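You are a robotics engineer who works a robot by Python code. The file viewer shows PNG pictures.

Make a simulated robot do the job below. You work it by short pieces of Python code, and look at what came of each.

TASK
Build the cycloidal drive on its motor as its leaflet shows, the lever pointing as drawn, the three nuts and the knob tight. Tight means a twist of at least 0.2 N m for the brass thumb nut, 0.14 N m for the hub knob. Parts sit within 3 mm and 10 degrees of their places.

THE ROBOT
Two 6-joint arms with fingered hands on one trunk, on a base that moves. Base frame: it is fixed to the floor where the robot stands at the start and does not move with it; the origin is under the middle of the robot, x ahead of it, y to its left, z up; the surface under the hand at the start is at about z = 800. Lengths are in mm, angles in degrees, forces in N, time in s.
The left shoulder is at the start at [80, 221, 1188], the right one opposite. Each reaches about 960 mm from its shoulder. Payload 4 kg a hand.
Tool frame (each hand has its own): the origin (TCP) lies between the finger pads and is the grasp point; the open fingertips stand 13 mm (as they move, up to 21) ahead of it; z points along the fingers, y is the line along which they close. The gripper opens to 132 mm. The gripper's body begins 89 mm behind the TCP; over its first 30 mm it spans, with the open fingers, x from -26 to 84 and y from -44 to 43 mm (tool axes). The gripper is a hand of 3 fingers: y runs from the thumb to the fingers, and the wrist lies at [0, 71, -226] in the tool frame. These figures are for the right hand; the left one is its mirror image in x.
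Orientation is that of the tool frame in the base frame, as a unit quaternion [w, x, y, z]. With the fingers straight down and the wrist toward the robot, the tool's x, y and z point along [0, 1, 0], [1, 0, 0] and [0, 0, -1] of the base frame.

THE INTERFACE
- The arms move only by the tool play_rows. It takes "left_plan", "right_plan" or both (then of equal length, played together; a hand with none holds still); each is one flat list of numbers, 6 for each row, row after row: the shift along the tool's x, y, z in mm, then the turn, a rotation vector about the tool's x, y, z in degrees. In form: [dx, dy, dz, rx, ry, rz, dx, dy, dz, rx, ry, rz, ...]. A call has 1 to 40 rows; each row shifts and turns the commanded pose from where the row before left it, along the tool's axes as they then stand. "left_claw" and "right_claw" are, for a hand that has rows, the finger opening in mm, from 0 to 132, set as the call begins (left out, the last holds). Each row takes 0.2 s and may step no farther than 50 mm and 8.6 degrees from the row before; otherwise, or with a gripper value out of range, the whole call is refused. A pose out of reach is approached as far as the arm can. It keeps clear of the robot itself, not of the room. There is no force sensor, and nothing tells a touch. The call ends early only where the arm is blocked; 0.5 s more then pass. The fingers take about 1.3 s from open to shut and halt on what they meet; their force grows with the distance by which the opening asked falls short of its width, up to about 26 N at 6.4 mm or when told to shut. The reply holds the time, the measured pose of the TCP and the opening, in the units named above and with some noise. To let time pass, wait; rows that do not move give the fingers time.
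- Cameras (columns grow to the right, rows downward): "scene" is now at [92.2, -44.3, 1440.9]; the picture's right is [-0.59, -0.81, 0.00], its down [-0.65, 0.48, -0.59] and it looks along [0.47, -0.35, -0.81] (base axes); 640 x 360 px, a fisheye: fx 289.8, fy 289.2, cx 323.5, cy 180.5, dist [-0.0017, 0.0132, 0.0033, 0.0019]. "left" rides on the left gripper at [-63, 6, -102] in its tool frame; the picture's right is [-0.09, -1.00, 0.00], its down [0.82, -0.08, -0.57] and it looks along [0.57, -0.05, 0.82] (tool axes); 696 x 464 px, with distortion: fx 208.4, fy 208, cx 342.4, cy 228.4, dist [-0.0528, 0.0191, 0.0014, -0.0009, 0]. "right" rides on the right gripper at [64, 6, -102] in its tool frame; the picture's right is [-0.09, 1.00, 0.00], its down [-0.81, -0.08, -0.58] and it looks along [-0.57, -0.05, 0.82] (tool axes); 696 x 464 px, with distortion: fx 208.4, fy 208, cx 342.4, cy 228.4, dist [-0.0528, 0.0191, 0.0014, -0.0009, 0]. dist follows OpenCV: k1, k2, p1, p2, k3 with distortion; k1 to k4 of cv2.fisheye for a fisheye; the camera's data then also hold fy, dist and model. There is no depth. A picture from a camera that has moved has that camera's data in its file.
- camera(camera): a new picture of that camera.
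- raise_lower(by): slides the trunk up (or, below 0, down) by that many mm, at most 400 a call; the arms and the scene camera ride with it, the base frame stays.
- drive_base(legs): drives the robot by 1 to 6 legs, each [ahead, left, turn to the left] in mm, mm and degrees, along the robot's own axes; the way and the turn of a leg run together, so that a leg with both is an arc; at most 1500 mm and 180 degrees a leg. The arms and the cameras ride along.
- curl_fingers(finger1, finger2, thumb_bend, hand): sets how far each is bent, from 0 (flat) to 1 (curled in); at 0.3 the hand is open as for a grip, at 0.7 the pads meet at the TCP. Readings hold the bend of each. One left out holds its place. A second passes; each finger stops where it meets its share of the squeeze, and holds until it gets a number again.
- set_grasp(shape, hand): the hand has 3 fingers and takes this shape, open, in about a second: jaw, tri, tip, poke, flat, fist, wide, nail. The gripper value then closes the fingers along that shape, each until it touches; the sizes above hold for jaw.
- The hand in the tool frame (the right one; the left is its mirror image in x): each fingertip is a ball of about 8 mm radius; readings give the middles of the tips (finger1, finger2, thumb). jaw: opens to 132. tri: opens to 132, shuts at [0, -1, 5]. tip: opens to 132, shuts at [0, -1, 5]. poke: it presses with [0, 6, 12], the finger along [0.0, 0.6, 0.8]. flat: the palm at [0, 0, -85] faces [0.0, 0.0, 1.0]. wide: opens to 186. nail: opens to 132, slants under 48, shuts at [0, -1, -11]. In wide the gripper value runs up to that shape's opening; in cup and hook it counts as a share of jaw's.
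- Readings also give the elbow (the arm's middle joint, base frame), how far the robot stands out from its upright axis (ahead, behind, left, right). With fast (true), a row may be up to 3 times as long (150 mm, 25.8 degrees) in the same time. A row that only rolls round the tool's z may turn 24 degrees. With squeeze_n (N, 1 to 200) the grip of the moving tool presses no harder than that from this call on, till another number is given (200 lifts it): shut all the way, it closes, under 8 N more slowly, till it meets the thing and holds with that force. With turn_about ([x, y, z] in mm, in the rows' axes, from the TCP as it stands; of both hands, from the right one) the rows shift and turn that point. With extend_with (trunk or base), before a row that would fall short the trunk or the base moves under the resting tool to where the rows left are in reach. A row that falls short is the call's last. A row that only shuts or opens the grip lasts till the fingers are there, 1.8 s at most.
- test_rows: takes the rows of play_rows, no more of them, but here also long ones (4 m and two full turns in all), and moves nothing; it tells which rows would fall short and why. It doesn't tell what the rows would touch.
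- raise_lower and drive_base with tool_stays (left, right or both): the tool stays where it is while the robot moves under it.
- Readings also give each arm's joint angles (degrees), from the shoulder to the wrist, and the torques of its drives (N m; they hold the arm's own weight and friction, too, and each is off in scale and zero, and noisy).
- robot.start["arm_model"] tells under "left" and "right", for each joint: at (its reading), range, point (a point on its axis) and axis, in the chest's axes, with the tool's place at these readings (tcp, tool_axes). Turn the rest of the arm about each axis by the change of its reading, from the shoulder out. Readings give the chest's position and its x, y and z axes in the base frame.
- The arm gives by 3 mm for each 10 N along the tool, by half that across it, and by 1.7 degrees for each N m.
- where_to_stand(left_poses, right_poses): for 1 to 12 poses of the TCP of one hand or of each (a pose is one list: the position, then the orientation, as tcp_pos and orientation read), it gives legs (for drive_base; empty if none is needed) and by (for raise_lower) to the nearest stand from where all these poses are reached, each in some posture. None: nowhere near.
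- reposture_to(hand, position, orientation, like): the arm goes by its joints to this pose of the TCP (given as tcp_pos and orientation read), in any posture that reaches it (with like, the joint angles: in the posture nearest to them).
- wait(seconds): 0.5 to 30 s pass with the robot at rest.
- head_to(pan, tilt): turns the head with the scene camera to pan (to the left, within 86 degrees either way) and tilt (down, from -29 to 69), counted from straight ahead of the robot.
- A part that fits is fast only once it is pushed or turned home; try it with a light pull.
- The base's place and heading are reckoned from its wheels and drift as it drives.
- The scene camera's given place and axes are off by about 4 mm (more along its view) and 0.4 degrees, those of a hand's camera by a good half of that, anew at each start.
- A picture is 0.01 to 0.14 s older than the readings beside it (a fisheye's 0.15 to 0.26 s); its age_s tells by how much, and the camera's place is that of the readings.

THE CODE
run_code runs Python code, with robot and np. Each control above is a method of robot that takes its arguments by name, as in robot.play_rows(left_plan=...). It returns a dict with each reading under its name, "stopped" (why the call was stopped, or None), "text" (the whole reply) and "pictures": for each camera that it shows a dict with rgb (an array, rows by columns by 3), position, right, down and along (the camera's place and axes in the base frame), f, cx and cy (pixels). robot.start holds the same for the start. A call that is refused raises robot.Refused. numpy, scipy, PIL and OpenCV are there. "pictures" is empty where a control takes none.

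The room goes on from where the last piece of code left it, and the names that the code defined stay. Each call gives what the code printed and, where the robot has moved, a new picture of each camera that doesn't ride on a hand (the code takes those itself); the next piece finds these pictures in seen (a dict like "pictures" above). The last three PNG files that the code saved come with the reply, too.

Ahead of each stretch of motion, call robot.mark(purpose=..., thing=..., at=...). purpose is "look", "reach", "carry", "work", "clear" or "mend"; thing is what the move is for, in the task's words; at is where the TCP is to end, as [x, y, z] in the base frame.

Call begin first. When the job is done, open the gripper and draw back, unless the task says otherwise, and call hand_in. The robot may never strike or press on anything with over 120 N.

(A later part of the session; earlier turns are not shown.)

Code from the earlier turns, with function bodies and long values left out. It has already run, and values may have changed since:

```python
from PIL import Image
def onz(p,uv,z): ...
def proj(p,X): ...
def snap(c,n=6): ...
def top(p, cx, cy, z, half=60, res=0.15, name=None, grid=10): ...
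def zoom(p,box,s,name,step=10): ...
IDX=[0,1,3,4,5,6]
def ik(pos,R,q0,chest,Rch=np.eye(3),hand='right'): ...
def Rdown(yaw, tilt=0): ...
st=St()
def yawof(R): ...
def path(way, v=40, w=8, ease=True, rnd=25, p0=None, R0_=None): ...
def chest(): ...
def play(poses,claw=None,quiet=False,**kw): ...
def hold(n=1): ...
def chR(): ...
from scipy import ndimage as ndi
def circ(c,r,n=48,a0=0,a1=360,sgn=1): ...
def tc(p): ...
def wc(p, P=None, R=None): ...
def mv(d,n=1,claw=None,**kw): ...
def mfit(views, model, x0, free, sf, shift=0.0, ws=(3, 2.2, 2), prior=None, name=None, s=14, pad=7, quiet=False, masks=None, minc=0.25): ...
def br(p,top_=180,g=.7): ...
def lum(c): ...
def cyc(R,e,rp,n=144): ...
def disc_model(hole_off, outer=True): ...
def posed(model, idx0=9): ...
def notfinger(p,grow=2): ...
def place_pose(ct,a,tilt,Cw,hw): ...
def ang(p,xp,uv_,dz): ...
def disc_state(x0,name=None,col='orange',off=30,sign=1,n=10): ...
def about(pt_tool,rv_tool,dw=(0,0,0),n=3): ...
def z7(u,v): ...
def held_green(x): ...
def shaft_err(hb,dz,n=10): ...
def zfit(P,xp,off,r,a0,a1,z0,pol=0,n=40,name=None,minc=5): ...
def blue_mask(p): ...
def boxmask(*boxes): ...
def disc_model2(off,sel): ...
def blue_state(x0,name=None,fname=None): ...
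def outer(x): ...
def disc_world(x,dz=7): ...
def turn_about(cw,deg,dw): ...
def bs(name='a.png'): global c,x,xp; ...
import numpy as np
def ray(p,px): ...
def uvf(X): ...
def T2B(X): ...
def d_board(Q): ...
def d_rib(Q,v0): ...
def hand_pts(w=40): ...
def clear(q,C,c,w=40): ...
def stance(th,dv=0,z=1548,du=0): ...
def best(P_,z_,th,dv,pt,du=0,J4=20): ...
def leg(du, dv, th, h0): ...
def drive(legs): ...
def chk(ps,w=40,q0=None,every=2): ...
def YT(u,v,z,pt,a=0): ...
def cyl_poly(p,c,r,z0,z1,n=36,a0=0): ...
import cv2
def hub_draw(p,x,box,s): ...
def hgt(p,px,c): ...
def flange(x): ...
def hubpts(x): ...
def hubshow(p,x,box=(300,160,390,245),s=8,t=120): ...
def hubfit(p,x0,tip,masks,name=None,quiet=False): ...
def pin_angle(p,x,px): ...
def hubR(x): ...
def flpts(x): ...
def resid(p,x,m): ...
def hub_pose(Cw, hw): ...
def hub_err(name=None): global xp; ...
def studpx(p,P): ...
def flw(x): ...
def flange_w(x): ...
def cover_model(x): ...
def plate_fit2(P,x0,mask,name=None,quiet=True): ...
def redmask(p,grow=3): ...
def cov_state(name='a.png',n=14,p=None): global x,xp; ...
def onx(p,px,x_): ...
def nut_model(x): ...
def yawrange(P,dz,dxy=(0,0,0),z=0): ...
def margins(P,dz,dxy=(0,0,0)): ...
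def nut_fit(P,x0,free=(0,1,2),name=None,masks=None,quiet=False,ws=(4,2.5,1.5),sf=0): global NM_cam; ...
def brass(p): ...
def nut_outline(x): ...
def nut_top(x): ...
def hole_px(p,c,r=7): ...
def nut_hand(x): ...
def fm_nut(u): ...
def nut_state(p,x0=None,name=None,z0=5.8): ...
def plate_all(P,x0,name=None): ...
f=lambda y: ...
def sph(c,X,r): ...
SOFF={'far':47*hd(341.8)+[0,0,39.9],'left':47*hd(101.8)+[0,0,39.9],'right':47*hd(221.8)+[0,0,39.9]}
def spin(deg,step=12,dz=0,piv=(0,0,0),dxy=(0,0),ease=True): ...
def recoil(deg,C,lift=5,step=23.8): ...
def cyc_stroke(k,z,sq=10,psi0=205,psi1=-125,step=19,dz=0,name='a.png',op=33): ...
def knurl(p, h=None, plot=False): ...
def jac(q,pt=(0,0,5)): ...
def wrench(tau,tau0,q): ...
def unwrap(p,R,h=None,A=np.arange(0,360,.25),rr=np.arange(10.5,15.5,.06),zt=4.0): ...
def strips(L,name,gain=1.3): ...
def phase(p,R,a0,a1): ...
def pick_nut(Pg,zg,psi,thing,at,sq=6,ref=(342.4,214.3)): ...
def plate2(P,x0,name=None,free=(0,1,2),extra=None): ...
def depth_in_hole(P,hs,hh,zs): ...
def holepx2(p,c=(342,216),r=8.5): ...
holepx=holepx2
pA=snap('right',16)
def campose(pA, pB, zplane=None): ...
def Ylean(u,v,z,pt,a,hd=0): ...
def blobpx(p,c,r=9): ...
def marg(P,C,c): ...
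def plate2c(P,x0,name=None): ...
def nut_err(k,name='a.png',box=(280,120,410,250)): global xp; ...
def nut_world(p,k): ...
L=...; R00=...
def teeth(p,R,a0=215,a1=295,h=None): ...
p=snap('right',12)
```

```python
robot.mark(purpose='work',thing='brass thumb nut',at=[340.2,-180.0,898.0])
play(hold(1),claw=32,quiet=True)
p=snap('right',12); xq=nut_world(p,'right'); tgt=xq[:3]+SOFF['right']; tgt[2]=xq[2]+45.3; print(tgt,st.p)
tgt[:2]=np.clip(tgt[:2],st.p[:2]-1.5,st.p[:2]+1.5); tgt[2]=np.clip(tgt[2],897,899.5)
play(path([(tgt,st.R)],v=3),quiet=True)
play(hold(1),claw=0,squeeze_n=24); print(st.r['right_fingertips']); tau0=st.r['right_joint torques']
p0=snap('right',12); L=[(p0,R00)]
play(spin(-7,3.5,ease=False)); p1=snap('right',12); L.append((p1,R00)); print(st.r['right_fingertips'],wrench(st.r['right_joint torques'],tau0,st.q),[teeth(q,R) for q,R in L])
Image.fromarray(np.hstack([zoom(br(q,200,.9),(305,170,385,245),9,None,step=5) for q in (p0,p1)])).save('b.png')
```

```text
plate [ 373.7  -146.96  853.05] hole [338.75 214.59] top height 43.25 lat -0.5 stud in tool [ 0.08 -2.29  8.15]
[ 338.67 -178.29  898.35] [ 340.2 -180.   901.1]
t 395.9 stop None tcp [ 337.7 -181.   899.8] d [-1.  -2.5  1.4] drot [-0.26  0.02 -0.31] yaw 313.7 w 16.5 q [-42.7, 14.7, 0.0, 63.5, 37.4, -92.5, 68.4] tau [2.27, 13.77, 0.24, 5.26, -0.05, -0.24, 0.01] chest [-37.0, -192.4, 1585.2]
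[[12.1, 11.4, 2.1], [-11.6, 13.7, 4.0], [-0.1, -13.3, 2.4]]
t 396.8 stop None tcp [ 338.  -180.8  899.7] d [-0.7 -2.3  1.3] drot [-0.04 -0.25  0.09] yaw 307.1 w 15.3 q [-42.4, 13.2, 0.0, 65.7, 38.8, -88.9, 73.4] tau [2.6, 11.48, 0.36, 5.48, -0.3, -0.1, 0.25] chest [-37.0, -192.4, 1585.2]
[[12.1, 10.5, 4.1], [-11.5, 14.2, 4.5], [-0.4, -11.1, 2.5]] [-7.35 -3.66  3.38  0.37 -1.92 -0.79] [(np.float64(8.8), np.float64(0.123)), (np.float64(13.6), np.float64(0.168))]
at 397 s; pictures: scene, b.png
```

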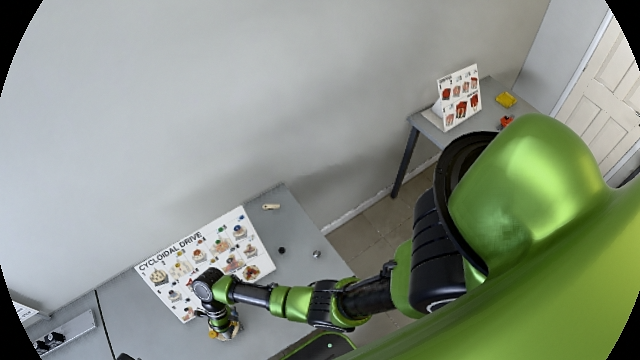

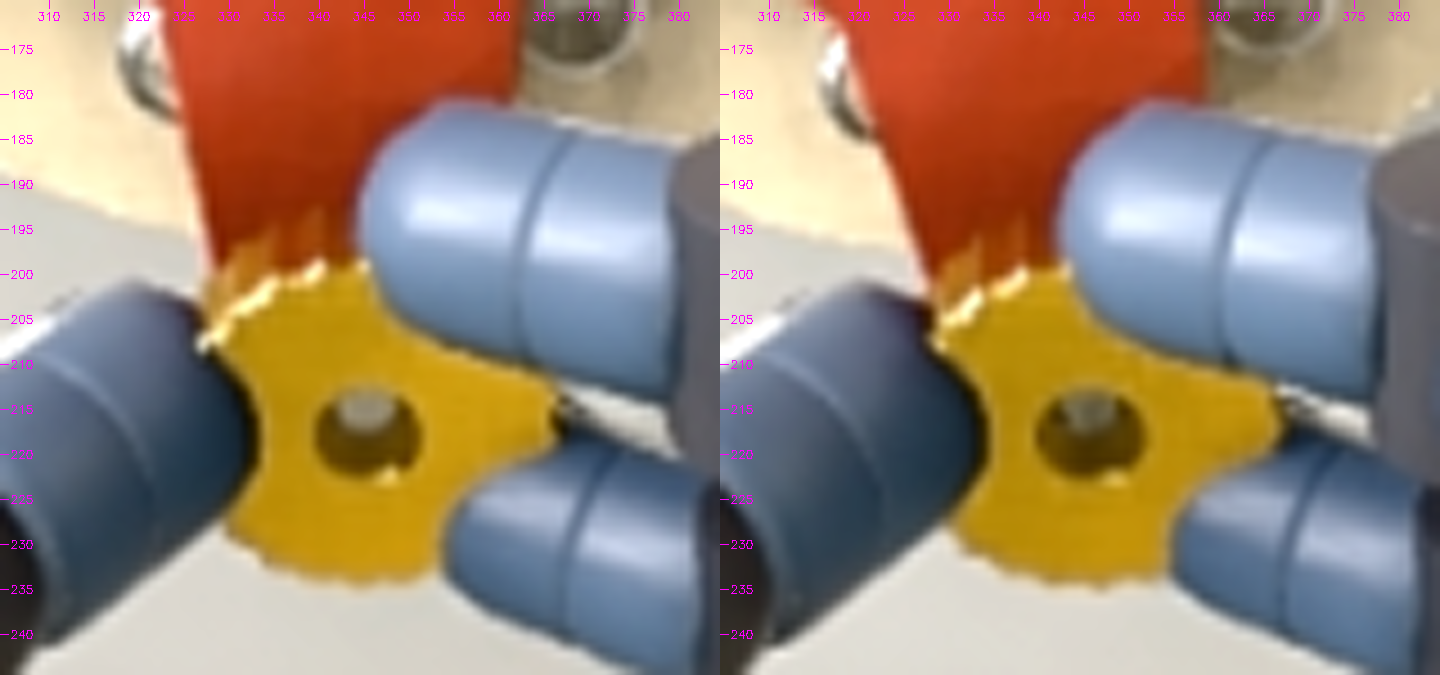

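```python
p=snap('right',16); xq=nut_world(p,'right'); print(st.p, st.r['right_bend'], [ (l['t'],l['right_bend'],l['right_width'],l['right_fingertips']) for l in st.log[-5:]])
plate2c(wc(p),xq,'a.png')
Image.fromarray(cv2.resize(br(p,220,.8)['rgb'][100:400,150:550],None,fx=3.4,fy=3.4,interpolation=cv2.INTER_CUBIC)).save('b.png')
```

```text
plate [ 374.16 -149.56  852.79] hole [345.62 217.59] top height 43.01 lat -0.1 stud in tool [-1.1   2.16  5.67]
[ 338.7  -178.5   898.35] [0.7, 0.67, 0.66] [(392.7, [0.67, 0.65, 0.64], 17.5, [[12.5, 13.4, 4.6], [-12.0, 15.5, 4.8], [-0.3, -19.0, 3.8]]), (393.8, [0.61, 0.61, 0.6], 32.6, [[12.0, 22.8, 4.9], [-12.2, 23.3, 5.9], [0.2, -25.6, 3.8]]), (394.5, [0.61, 0.6, 0.6], 32.3, [[12.5, 24.1, 4.9], [-12.2, 23.3, 5.9], [0.2, -25.6, 3.8]]), (395.9, [0.69, 0.67, 0.66], 16.5, [[12.1, 11.4, 2.1], [-11.6, 13.7, 4.0], [-0.1, -13.3, 2.4]]), (396.8, [0.7, 0.67, 0.66], 15.3, [[12.1, 10.5, 4.1], [-11.5, 14.2, 4.5], [-0.4, -11.1, 2.5]])]
at 397 s; pictures: a.png, b.png
```

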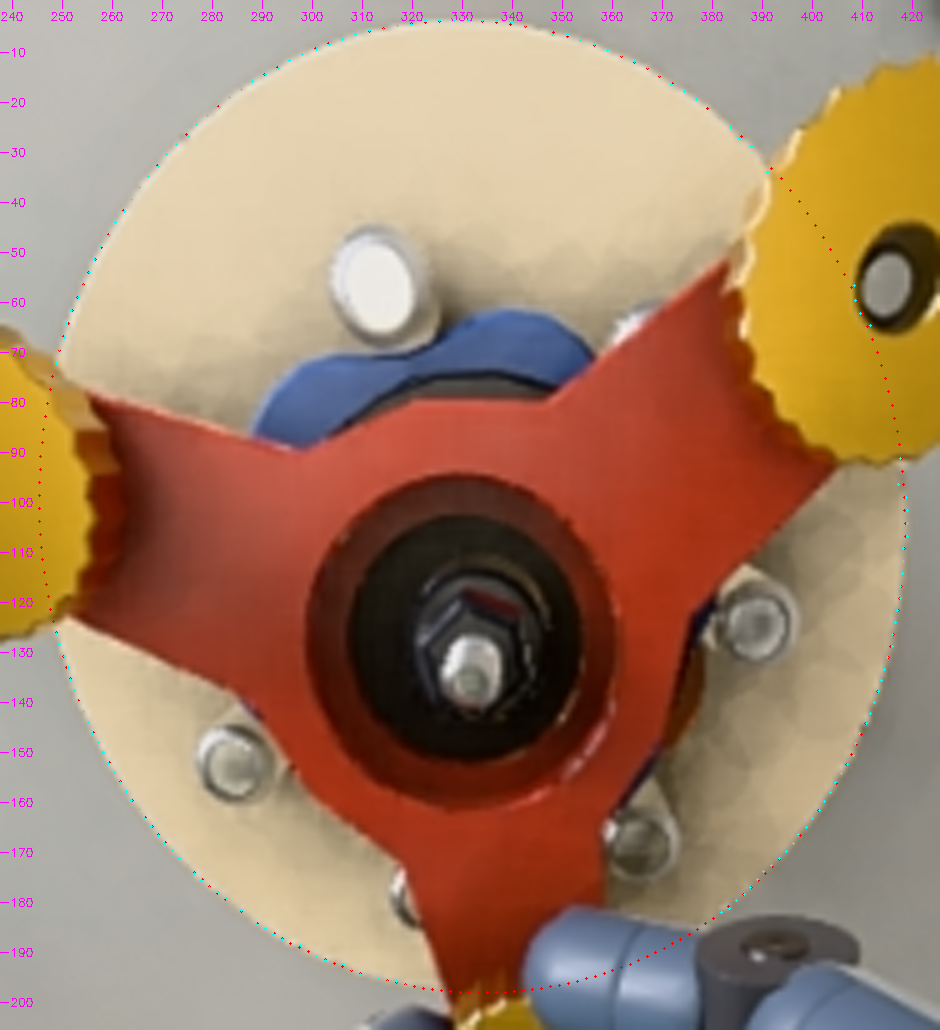

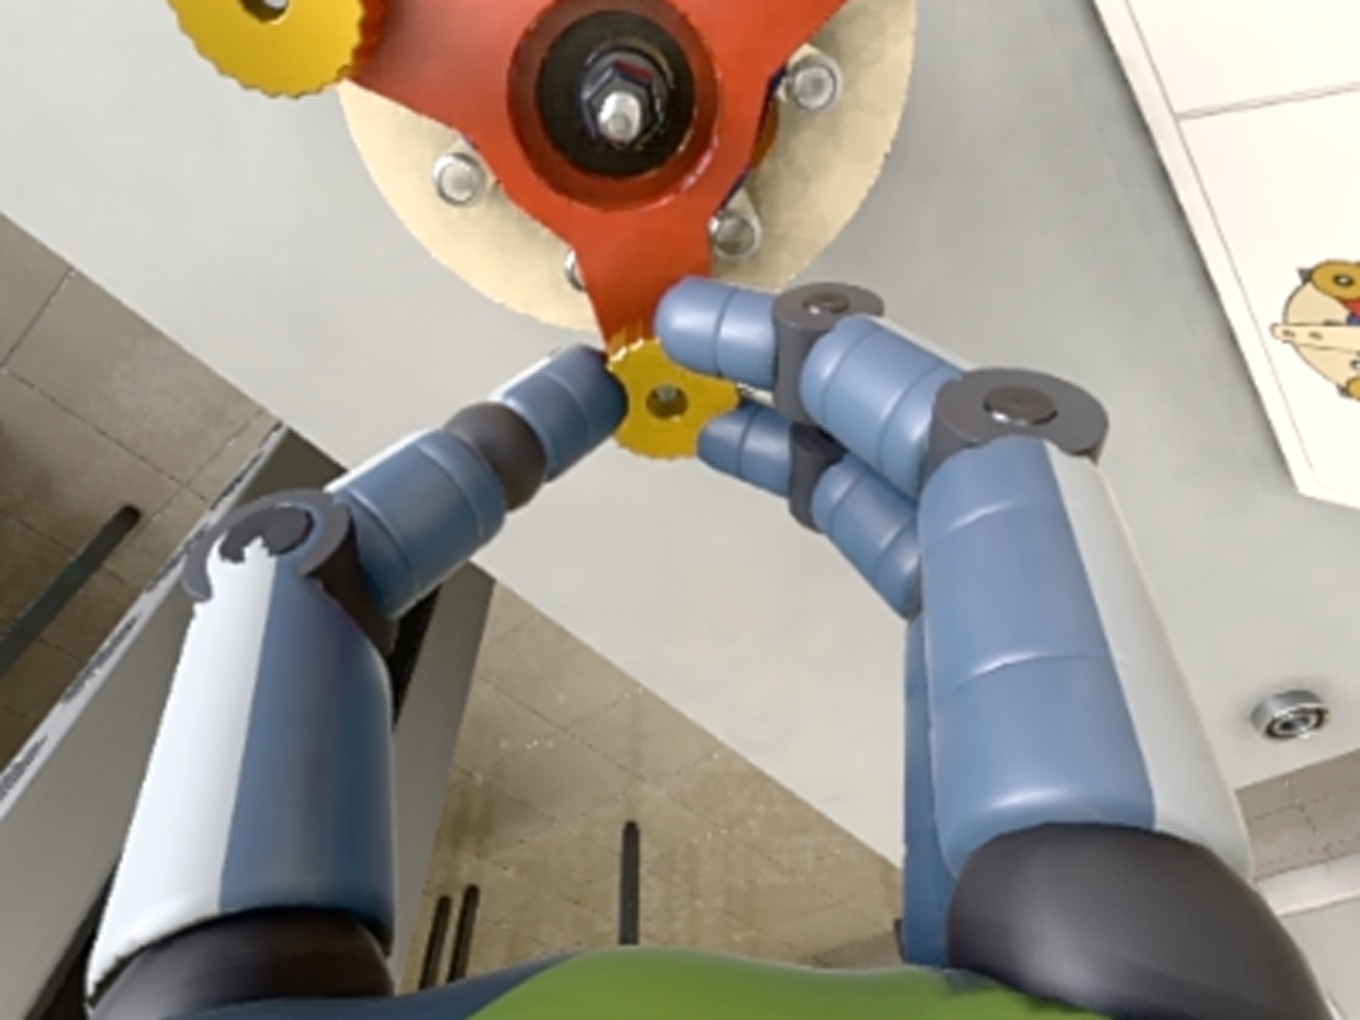

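```python
def ballsil(c,C,r=8):
    d=np.array(C)-c['position']; d/=np.linalg.norm(d); a=np.cross(d,[0,1,0]); a/=np.linalg.norm(a); b=np.cross(d,a); t=np.radians(np.arange(0,360,6))
    return proj(c,np.array(C)+r*(np.cos(t)[:,None]*a+np.sin(t)[:,None]*b))
def over(p,ft,box=(300,170,390,250),s=8):
    im=zoom(br(p,200,.9),box,s,None,step=10); c=tc(p)
    for C in ft:
        for u in ballsil(c,C): cv2.circle(im,(int((u[0]-box[0]+.5)*s),int((u[1]-box[1]+.5)*s)),1,(0,255,0),-1)
    return im
Image.fromarray(np.hstack([over(pA,[[12.9,10.9,4.0],[-12.1,14.8,5.1],[0.4,-18.1,3.0]]),over(p,st.r['right_fingertips'])])).save('a.png')
```

```text
at 397 s; pictures: a.png
```

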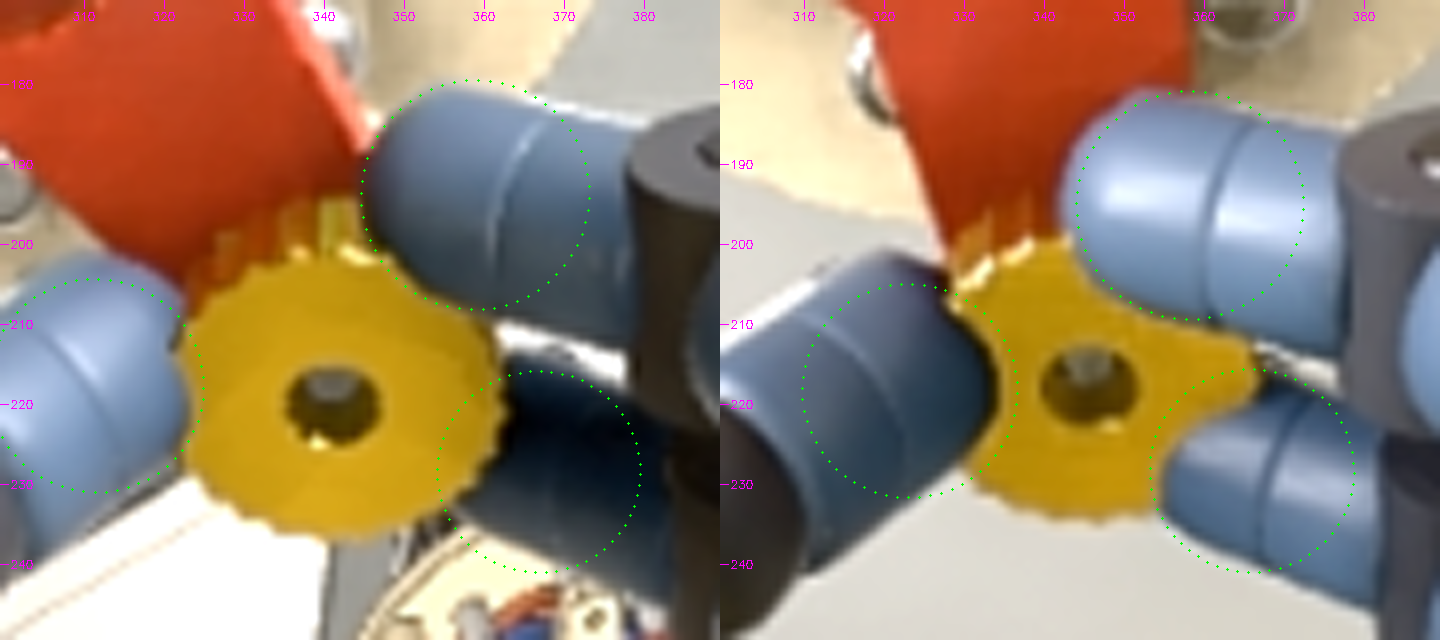

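```python
robot.mark(purpose='mend',thing='brass thumb nut',at=[339.2,-180.5,897.0])
pA=snap('right',16); tA=st.r['right_joint torques']
play(hold(1),claw=33); pB=snap('right',16); print(wrench(tA,st.r['right_joint torques'],st.q)); x=campose(pA,pB)
xq=nut_world(pB,'right'); print(st.r['right_fingertips'],teeth(pB,R00))
Image.fromarray(np.hstack([over(pA,st.log[-2]['right_fingertips']),over(pB,st.r['right_fingertips'])])).save('a.png')
```

```text
t 397.9 stop None tcp [ 338.9 -182.9  897.8] d [ 0.2 -4.4 -0.6] drot [-0.07 -0.15 -0.28] yaw 306.7 w 35.5 q [-42.3, 13.0, 0.0, 65.8, 38.8, -88.8, 73.6] tau [0.64, 12.69, 0.39, 5.63, 0.49, -0.16, -0.04] chest [-37.5, -191.9, 1586.1]
[-1.3  -5.11  1.04  0.31 -0.56 -0.4 ]
267 feat; shift [-0.04 -1.92 -0.33] turn [ 0.04  0.08 -0.41] rms 0.22
plate [ 374.1  -147.49  853.4 ] hole [343.05 216.46] top height 42.8 lat -0.3 stud in tool [0.1  0.47 5.05]
[[12.2, 26.1, 4.7], [-12.2, 23.3, 4.4], [0.0, -24.7, 3.7]] (np.float64(0.0), np.float64(0.166))
at 398 s; pictures: scene, a.png
```

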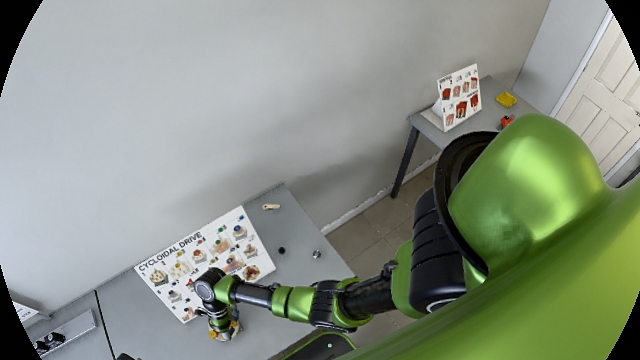

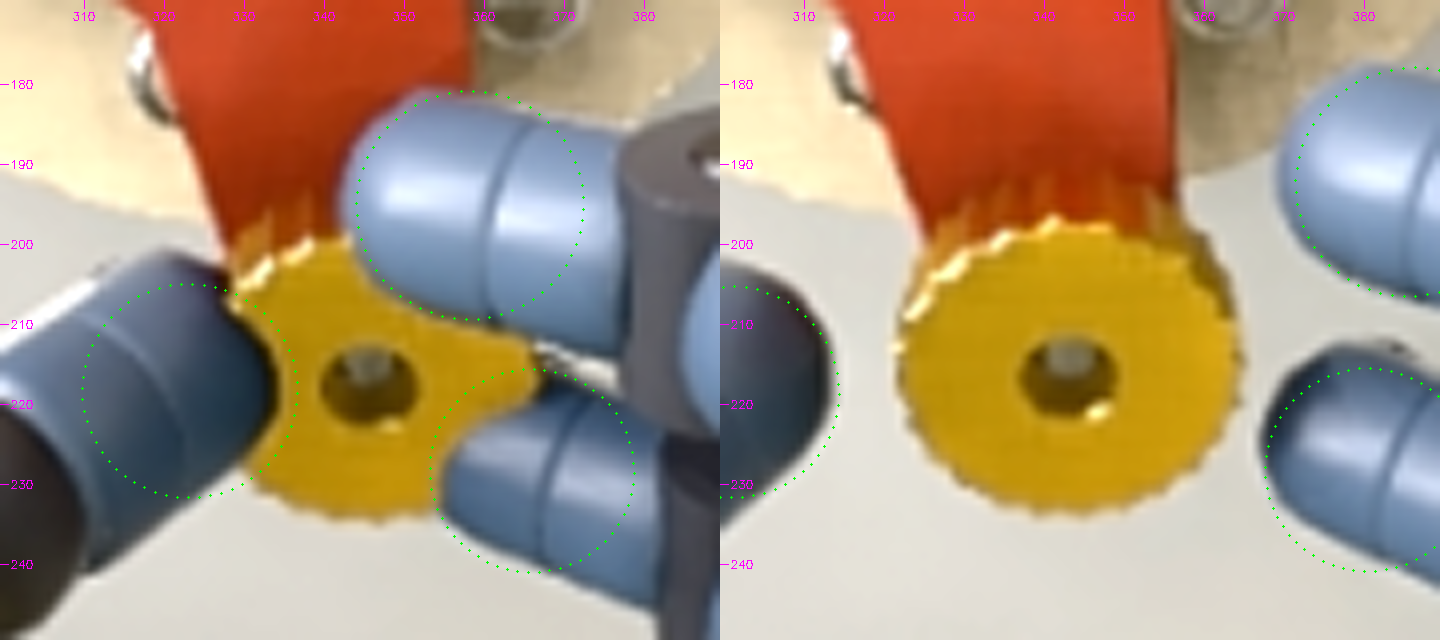

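```python
robot.mark(purpose='work',thing='brass thumb nut',at=[338.9,-178.7,896.8])
mv([0.2,-0.2,-1.6],1,quiet=True)
play(hold(1),claw=0,squeeze_n=20); print(st.r['right_fingertips']); tau0=st.r['right_joint torques']
p0=snap('right',12); L=[(p0,R00)]
if st.r['right_width']>16.4:
    for a in (7,14):
        play(spin(-a,4,ease=False),claw=0,squeeze_n=(20 if a==7 else 24)); p1=snap('right',12); L.append((p1,R00)); print(st.r['right_fingertips'],wrench(st.r['right_joint torques'],tau0,st.q),[teeth(q,R) for q,R in L])
Image.fromarray(np.hstack([zoom(br(q,200,.9),(305,170,385,245),6,None,step=5) for q,R in L])).save('b.png')
```

```text
t 399.8 stop None tcp [ 339.5 -181.2  898. ] d [ 0.6 -2.5  1.2] drot [ 0.04 -0.11 -0.28] yaw 306.7 w 20.4 q [-42.3, 13.2, 0.0, 65.4, 38.9, -88.6, 73.5] tau [2.26, 9.94, 0.46, 3.92, -0.85, 0.23, -0.27] chest [-37.5, -191.7, 1586.2]
[[12.3, 12.5, 3.6], [-11.4, 15.4, 4.5], [-0.5, -15.2, 1.5]]
t 400.7 stop None tcp [ 339.2 -181.   898.3] d [ 0.3 -2.3  1.5] drot [-0.22 -0.06 -0.09] yaw 299.9 w 17.0 q [-42.1, 11.9, 0.0, 67.1, 39.8, -84.9, 78.9] tau [2.8, 10.22, 0.44, 5.09, -0.41, -0.46, 0.25] chest [-37.6, -191.1, 1585.8]
[[11.8, 8.3, 1.7], [-12.1, 12.6, 4.6], [-0.1, -13.5, 1.3]] [-3.98 -3.11  7.66  0.31 -0.24 -0.36] [(np.float64(0.3), np.float64(0.178)), (np.float64(11.6), np.float64(0.204))]
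t 402.1 stop None tcp [ 342.2 -181.1  900.3] d [ 3.3 -2.4  3.5] drot [-0.11 -0.02 -0.02] yaw 286.0 w 11.0 q [-42.2, 9.3, 0.0, 70.9, 40.5, -76.9, 90.2] tau [1.14, 4.45, 0.38, 2.51, 0.08, -1.68, 0.71] chest [-37.6, -191.0, 1585.9]
[[12.3, -0.1, 1.5], [-11.5, 17.2, 5.9], [0.4, -14.2, 4.0]] [-12.12  -3.89   5.35   0.65  -0.69  -0.42] [(np.float64(0.3), np.float64(0.178)), (np.float64(11.6), np.float64(0.204)), (np.float64(11.2), np.float64(0.201))]
at 402 s; pictures: scene, b.png
```

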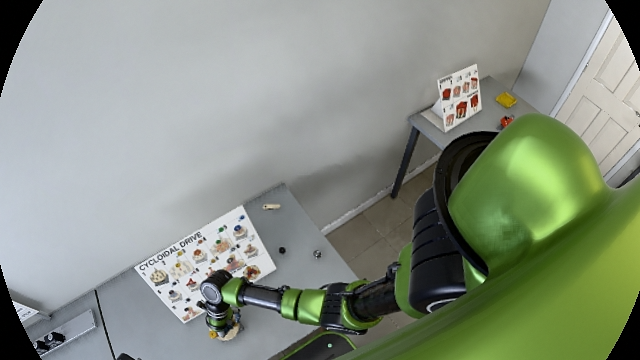

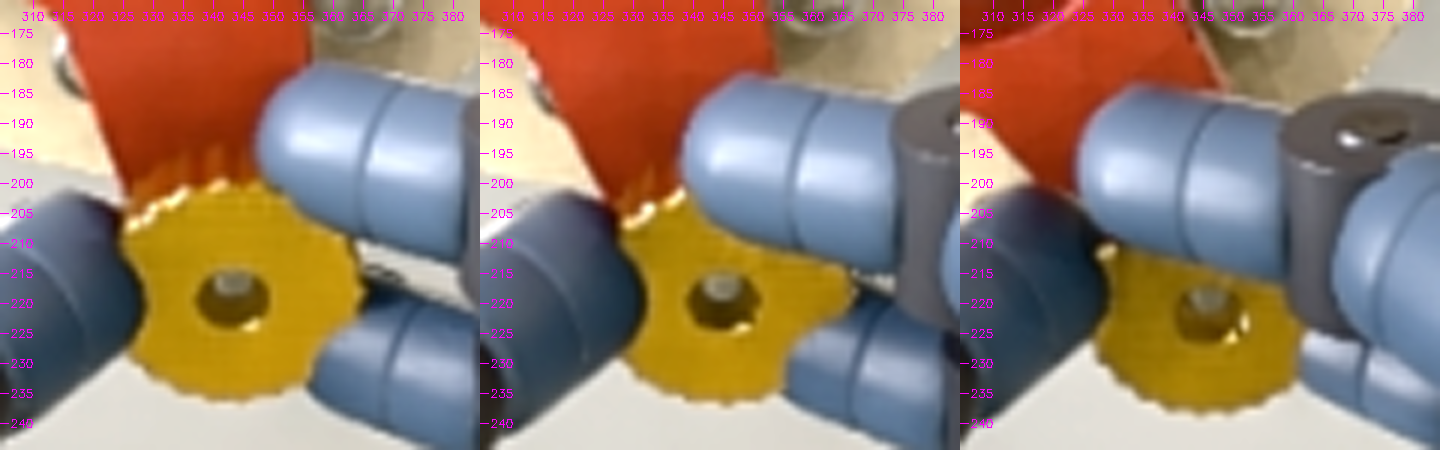

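```python
pB0=pB; RB0=Rdown(307)
pA=snap('right',16); tA=st.r['right_joint torques']
play(hold(1),claw=33); pB=snap('right',16); print(wrench(tA,st.r['right_joint torques'],st.q)); x=campose(pA,pB)
xq=nut_world(pB,'right'); print(st.r['right_fingertips'],teeth(pB,R00),teeth(pB0,R00), yawof(st.R))
strips([(pB0,RB0),(pB,st.R)],'b.png')
Image.fromarray(np.hstack([over(pA,st.log[-2]['right_fingertips']),over(pB,st.r['right_fingertips'])])).save('a.png')
```

```text
t 403.3 stop None tcp [ 339.1 -183.3  897. ] d [ 0.2 -4.6  0.2] drot [-0.37  0.18 -0.02] yaw 286.0 w 34.6 q [-42.2, 8.9, 0.0, 70.9, 40.6, -76.8, 90.3] tau [0.75, 12.01, 0.53, 5.82, 0.48, -0.11, 0.0] chest [-36.5, -191.4, 1585.7]
[-9.41 -6.53 -1.44  0.59 -0.71 -0.3 ]
256 feat; shift [-4.06 -2.25 -2.17] turn [-0.02  0.42 -0.18] rms 0.67
plate [ 375.11 -148.    853.88] hole [343.43 216.79] top height 42.52 lat -0.2 stud in tool [0.95 0.93 2.97]
[[12.1, 26.0, 5.4], [-12.7, 24.9, 5.4], [-0.2, -25.8, 4.4]] (np.float64(7.8), np.float64(0.202)) (np.float64(0.0), np.float64(0.166)) 285.99999999999994
at 403 s; pictures: scene, b.png, a.png
```

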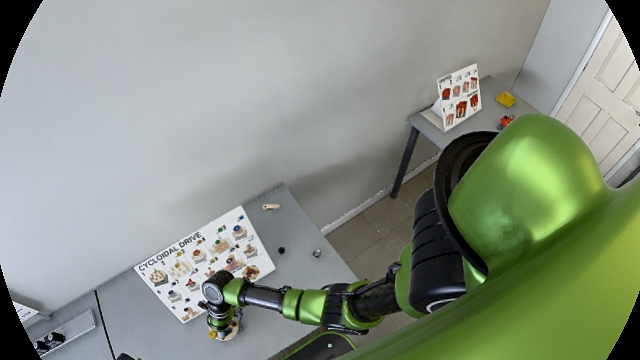

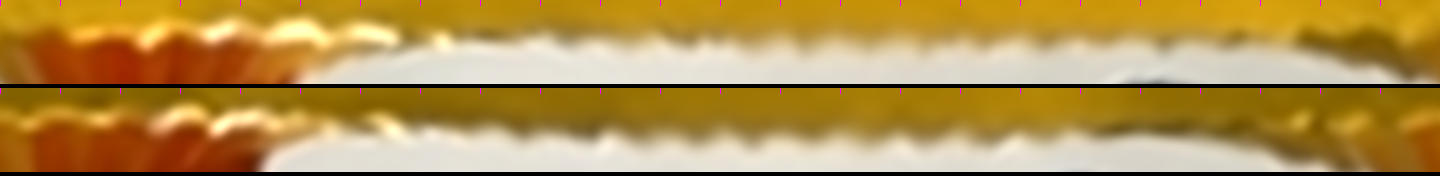

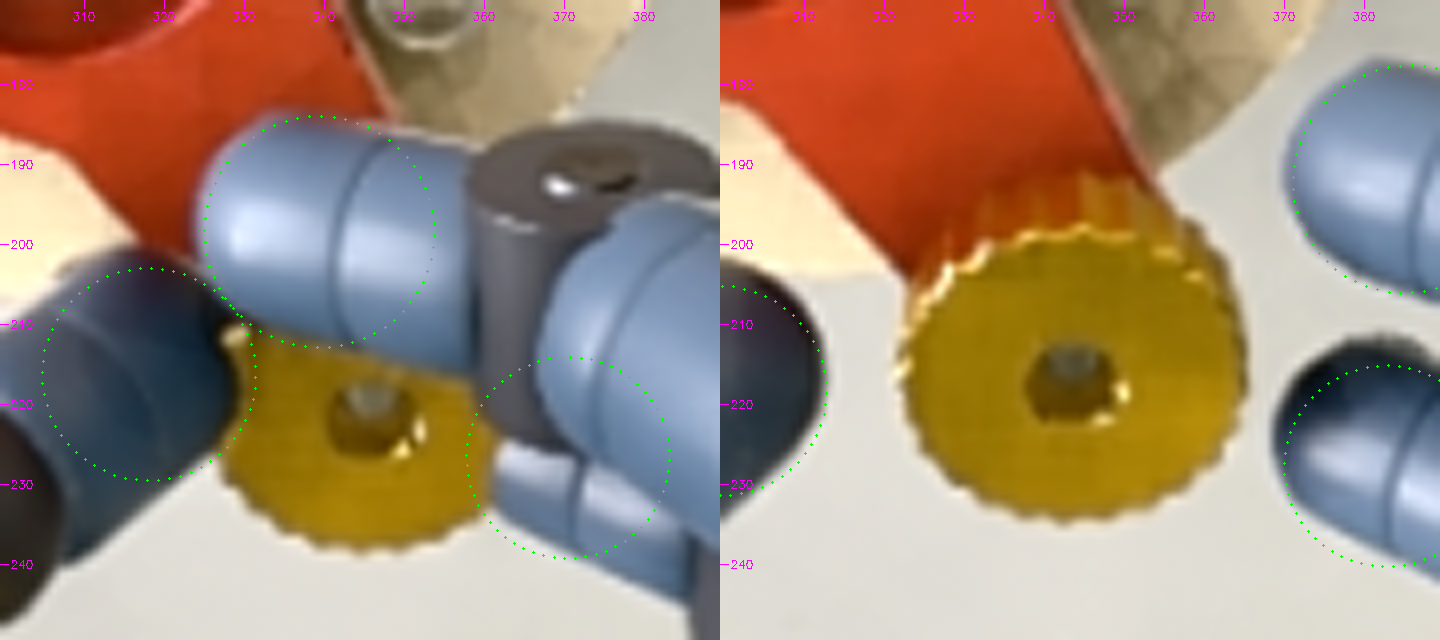

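```python
def knurl(p,R,zt=2.0,h=None,sec=(165,375),plot=None):
    # outline radius against the heading (tool frame, R00), fitted with centre, radius and 24 teeth
    c=tc(p); h=holepx(p) if h is None else h; A=np.arange(sec[0],sec[1],.5); rr=np.arange(10.0,16.0,.05); im=unwrap(p,R00,h,A,rr,zt)
    y=im[...,0]-im[...,2]; a=y[3:15].mean(0); b=y[-16:-4].mean(0); ok=(a-b)>50; f=(y-b)/np.maximum(a-b,1); r=10.0+np.clip(f,-.2,1.2).sum(0)*.05
    t=np.radians(A); M=np.c_[np.ones_like(t),np.cos(t),np.sin(t),np.cos(2*t),np.sin(2*t)]; k=np.linalg.lstsq(M[ok],r[ok],rcond=None)[0]
    # shift the centre
    X=np.c_[r*np.cos(t)-k[1],r*np.sin(t)-k[2]]; t2=np.unwrap(np.arctan2(X[:,1],X[:,0])); r2=np.hypot(*X.T); v=r2-ndi.gaussian_filter1d(r2,20)
    out=[]
    for a0 in np.arange(sec[0],sec[1]-59,30):
        m=ok&(A>=a0)&(A<a0+60); F=(v[m]*np.exp(-24j*t2[m])).mean() if m.sum()>40 else 0
        out.append((round(float((-np.degrees(np.angle(F))/24)%15),1),round(float(2*abs(F)),2)))
    F=(v[ok]*np.exp(-24j*t2[ok])).mean(); ph=(-np.degrees(np.angle(F))/24)%15
    print('centre',k[1:3].round(2),'r',k[0].round(2),'phase',round(ph,2),'world',round((ph+yawof(R))%15,2),out); return ph
knurl(pB0,RB0); knurl(pB,st.R)
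```

```text
centre [0.17 0.22] r 12.67 phase 14.14 world 6.14 [(1.4, 0.07), (0.2, 0.06), (14.1, 0.07), (13.2, 0.07), (12.4, 0.06), (11.9, 0.05)]
centre [ 0.09 -0.12] r 12.78 phase 6.68 world 7.68 [(7.0, 0.07), (8.1, 0.06), (7.2, 0.07), (6.4, 0.07), (5.8, 0.07), (5.7, 0.04)]
at 403 s; pictures: none, as the robot has not moved
```

```python
p=snap('right',30); P=wc(p); R83=p; P83=P; xq=plate2c(P,xq); print(xq)
u=proj(P,(xq[:3]+[0,0,33])[None])[0].round().astype(int); print(u, P['position']-xq[:3])
zoom(br(p,160,.6),(u[0]-45,u[1]-45,u[0]+45,u[1]+45),12,'a.png')
Image.fromarray(cv2.resize(br(p,220,.8)['rgb'],None,fx=2,fy=2,interpolation=cv2.INTER_CUBIC)).save('b.png')
```

```text
[ 375.11 -148.    853.89   55.  ]
[296 141] [ 27.94 -18.96 145.69]
at 403 s; pictures: a.png, b.png
```

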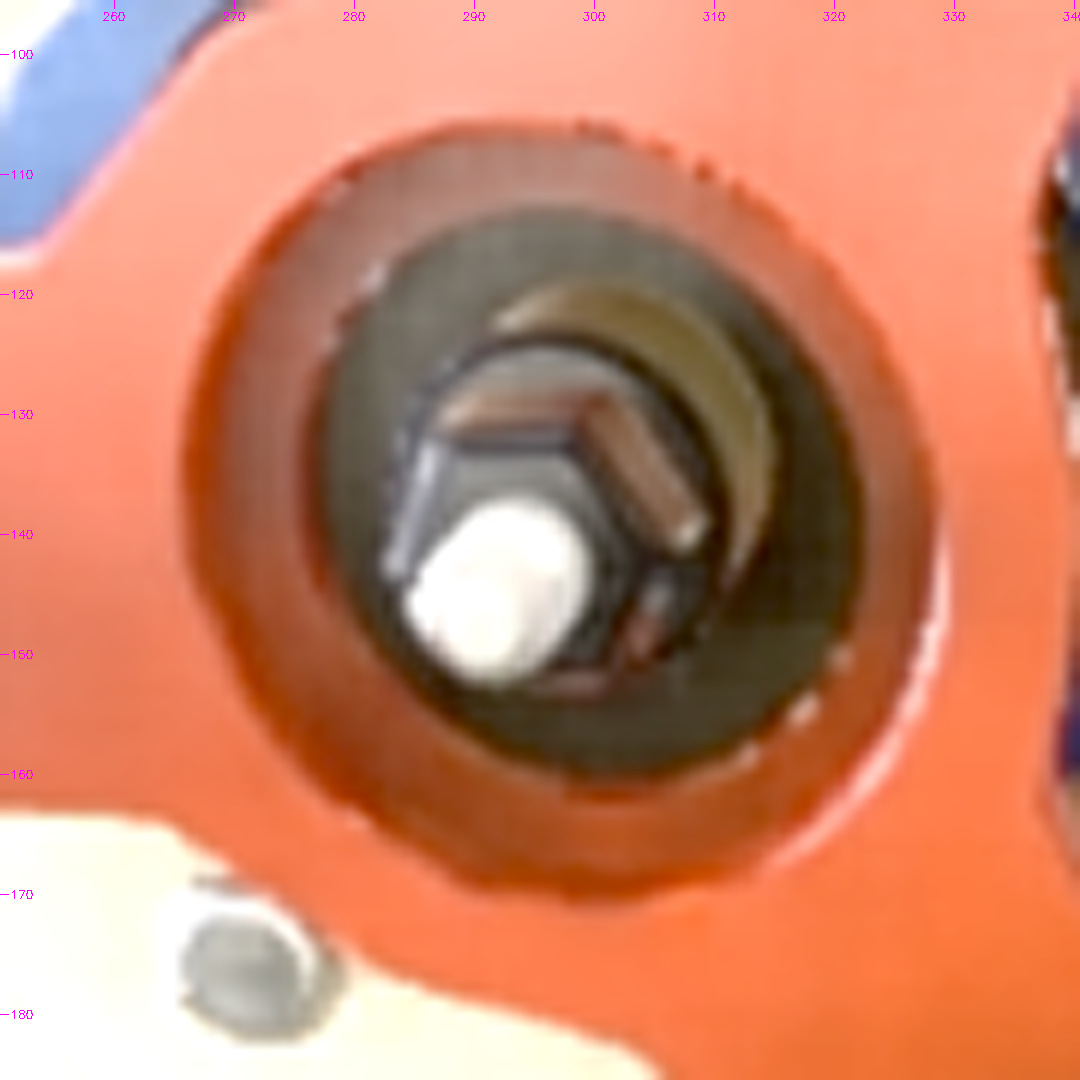

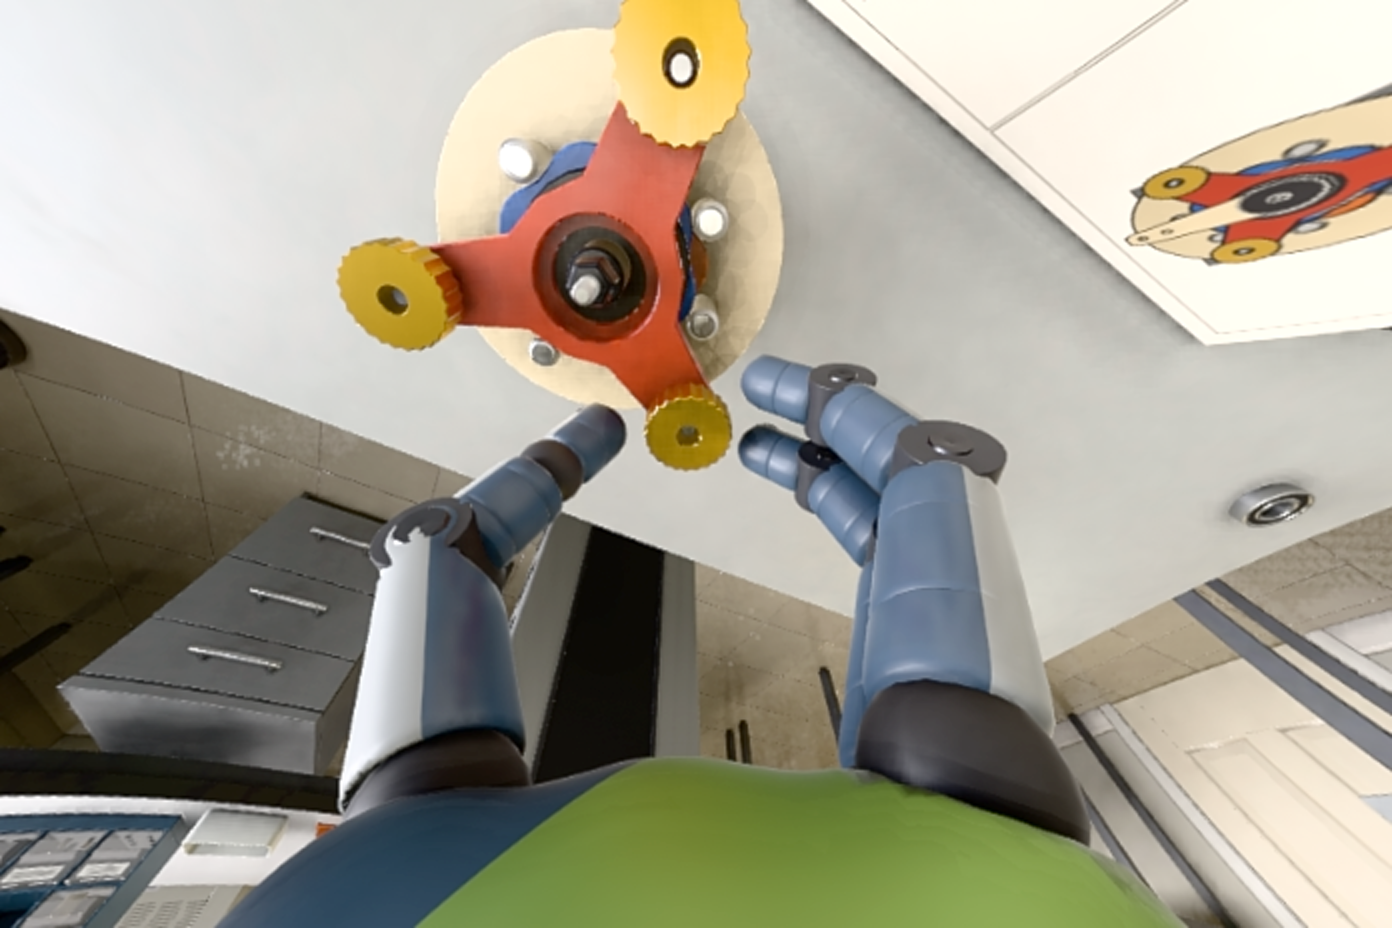

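```python
def topc(p,c,z,half=22,res=.06,circles=(),g=(160,.6)):
    q=br(p,*g); im=top(q,c[0],c[1],z,half,res,None,grid=0)
    for (dx,dy,r,col) in circles: cv2.circle(im,(int((half-dy)/res*16),int((half-dx)/res*16)),int(r/res*16),col,1,cv2.LINE_AA,4)
    return im
c0=xq[:3]
ims=[topc(P,c0,c0[2]+33.2,circles=[(0,0,16.4,(0,255,0)),(0,0,7.4,(0,255,255)),(0,0,.1,(0,255,255))]),topc(P,c0,c0[2]+51.2,circles=[(0,0,2.3,(0,255,0))])]
Image.fromarray(np.hstack(ims)).save('a.png')
x=mfit([P],lambda x:circ(x[:3],x[3],60),np.r_[c0[:2],c0[2]+33,16.4],[0,1,3],0,ws=(2,1.5),name='b.png'); print('pocket',x[:2]-c0[:2],x[3])
x=mfit([P],lambda x:circ(x[:3],x[3],60),np.r_[c0[:2],c0[2]+26,12.8],[0,1,3],0,ws=(3,2,1.5),name='c.png'); print('lip',x[:2]-c0[:2],x[3])
```

```text
fit [ 375.4  -148.59  886.89   16.09] sd [0.03 0.03 0.02] n [60] med 0.24
pocket [ 0.29 -0.59] 16.08588232409303
fit [ 375.08 -148.49  879.89   12.56] sd [0.04 0.04 0.03] n [59] med 0.26
lip [-0.03 -0.49] 12.564548462919552
at 403 s; pictures: a.png, b.png, c.png
```

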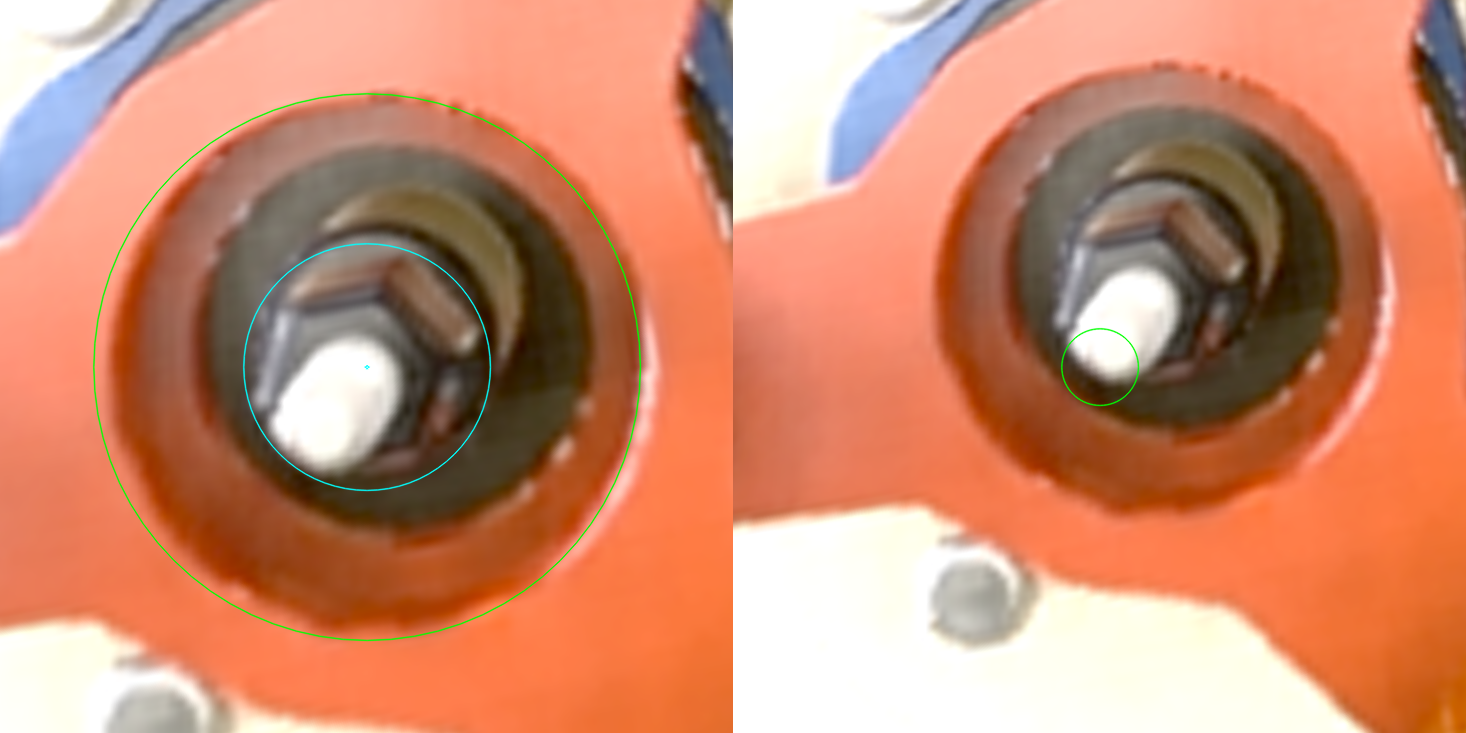

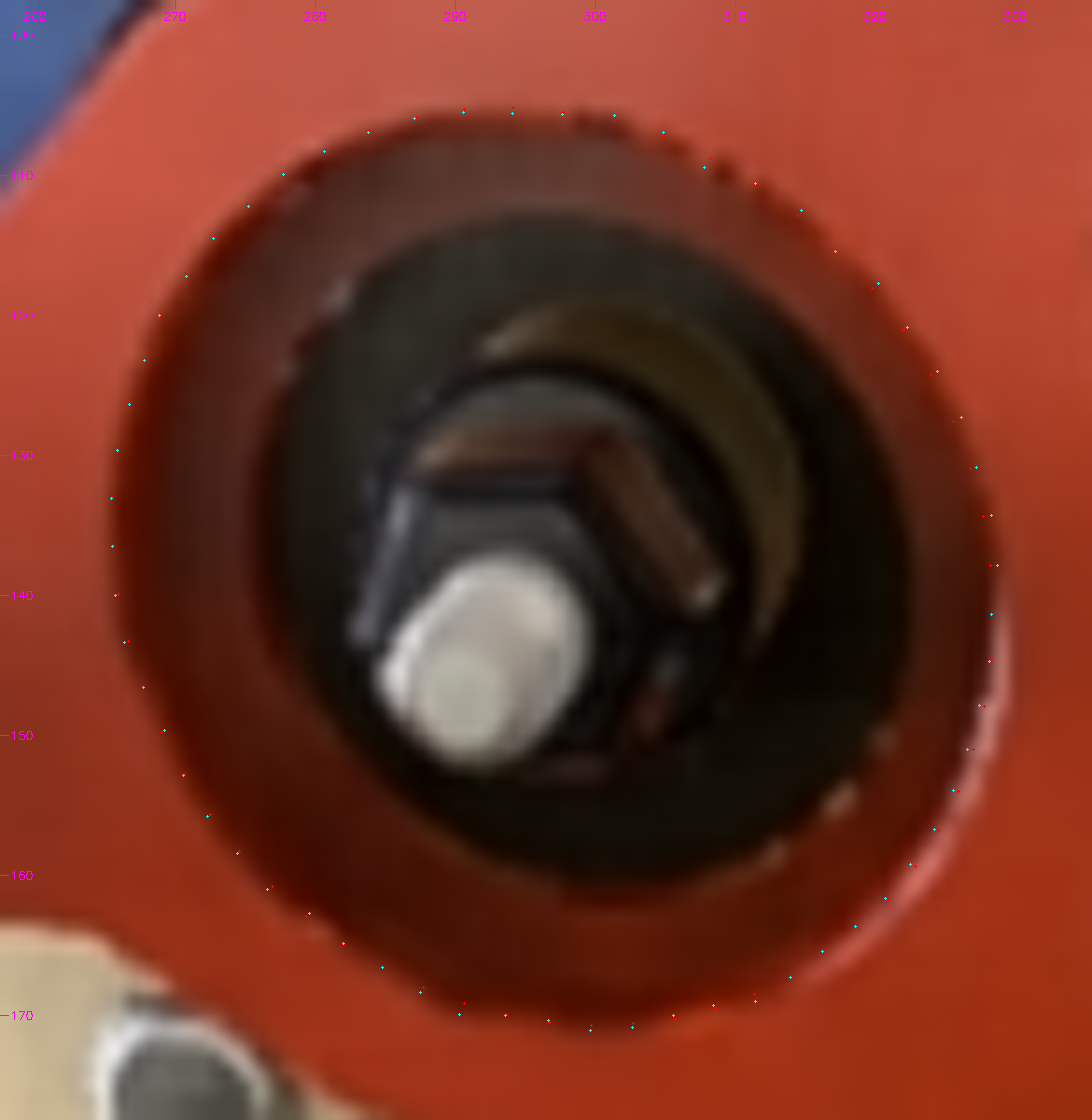

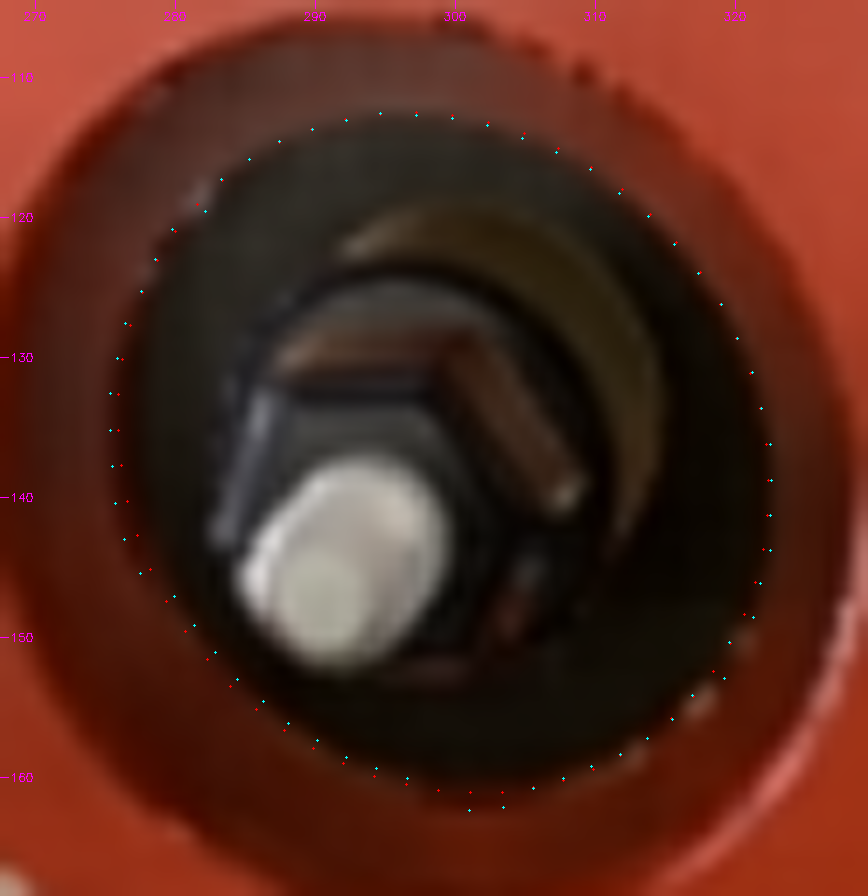

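```python
zoom(br(p,220,.8),(605,230,670,275),16,'a.png',step=5)
S=snap('scene',12); zoom(S,(255,190,335,275),12,'b.png')
print(onz(P,np.array([639,253.5]),808).round(1))
B0=np.array([295.,-580,815]); st.C,st.c=chR(),chest()
for psi in (-74,-90,-110):
    q,e=ik(B0,Rdown(psi),[0,20,0,60,20,-80,50],st.c,st.C); q2,e2=ik(B0+[0,0,60],Rdown(psi),q,st.c,st.C); print(psi,q[IDX].round(),round(e,1),q2[IDX].round(),round(e2,1))
for psi in (-18,102):
    q,e=ik(np.r_[xq[:2],900],Rdown(psi),[-50,20,0,60,20,-80,50*np.sign(-psi)],st.c,st.C); q2,e2=ik(np.r_[xq[:2],935],Rdown(psi),q,st.c,st.C); print(psi,q[IDX].round(),round(e,1),q2[IDX].round(),round(e2,1))
```

```text
[ 302.9 -567.7  808. ]
-74 [ 15.  13.  50.  25. -95.  36.] 0.0 [  15.    7.   69.   26. -107.   42.] 0.0
-90 [ 17.  10.  54.  32. -90.  48.] 0.0 [  17.    5.   72.   33. -100.   54.] 0.0
-110 [ 19.   6.  59.  39. -81.  62.] 0.0 [ 19.   1.  76.  38. -91.  69.] 0.0
-18 [-46.  32.  35.  28. -97.  43.] 0.0 [ -46.   28.   49.   29. -105.   47.] 0.0
102 [-59.  28.  43. -34. -93. -55.] 0.0 [ -59.   25.   55.  -34. -100.  -60.] 0.0
at 403 s; pictures: a.png, b.png
```

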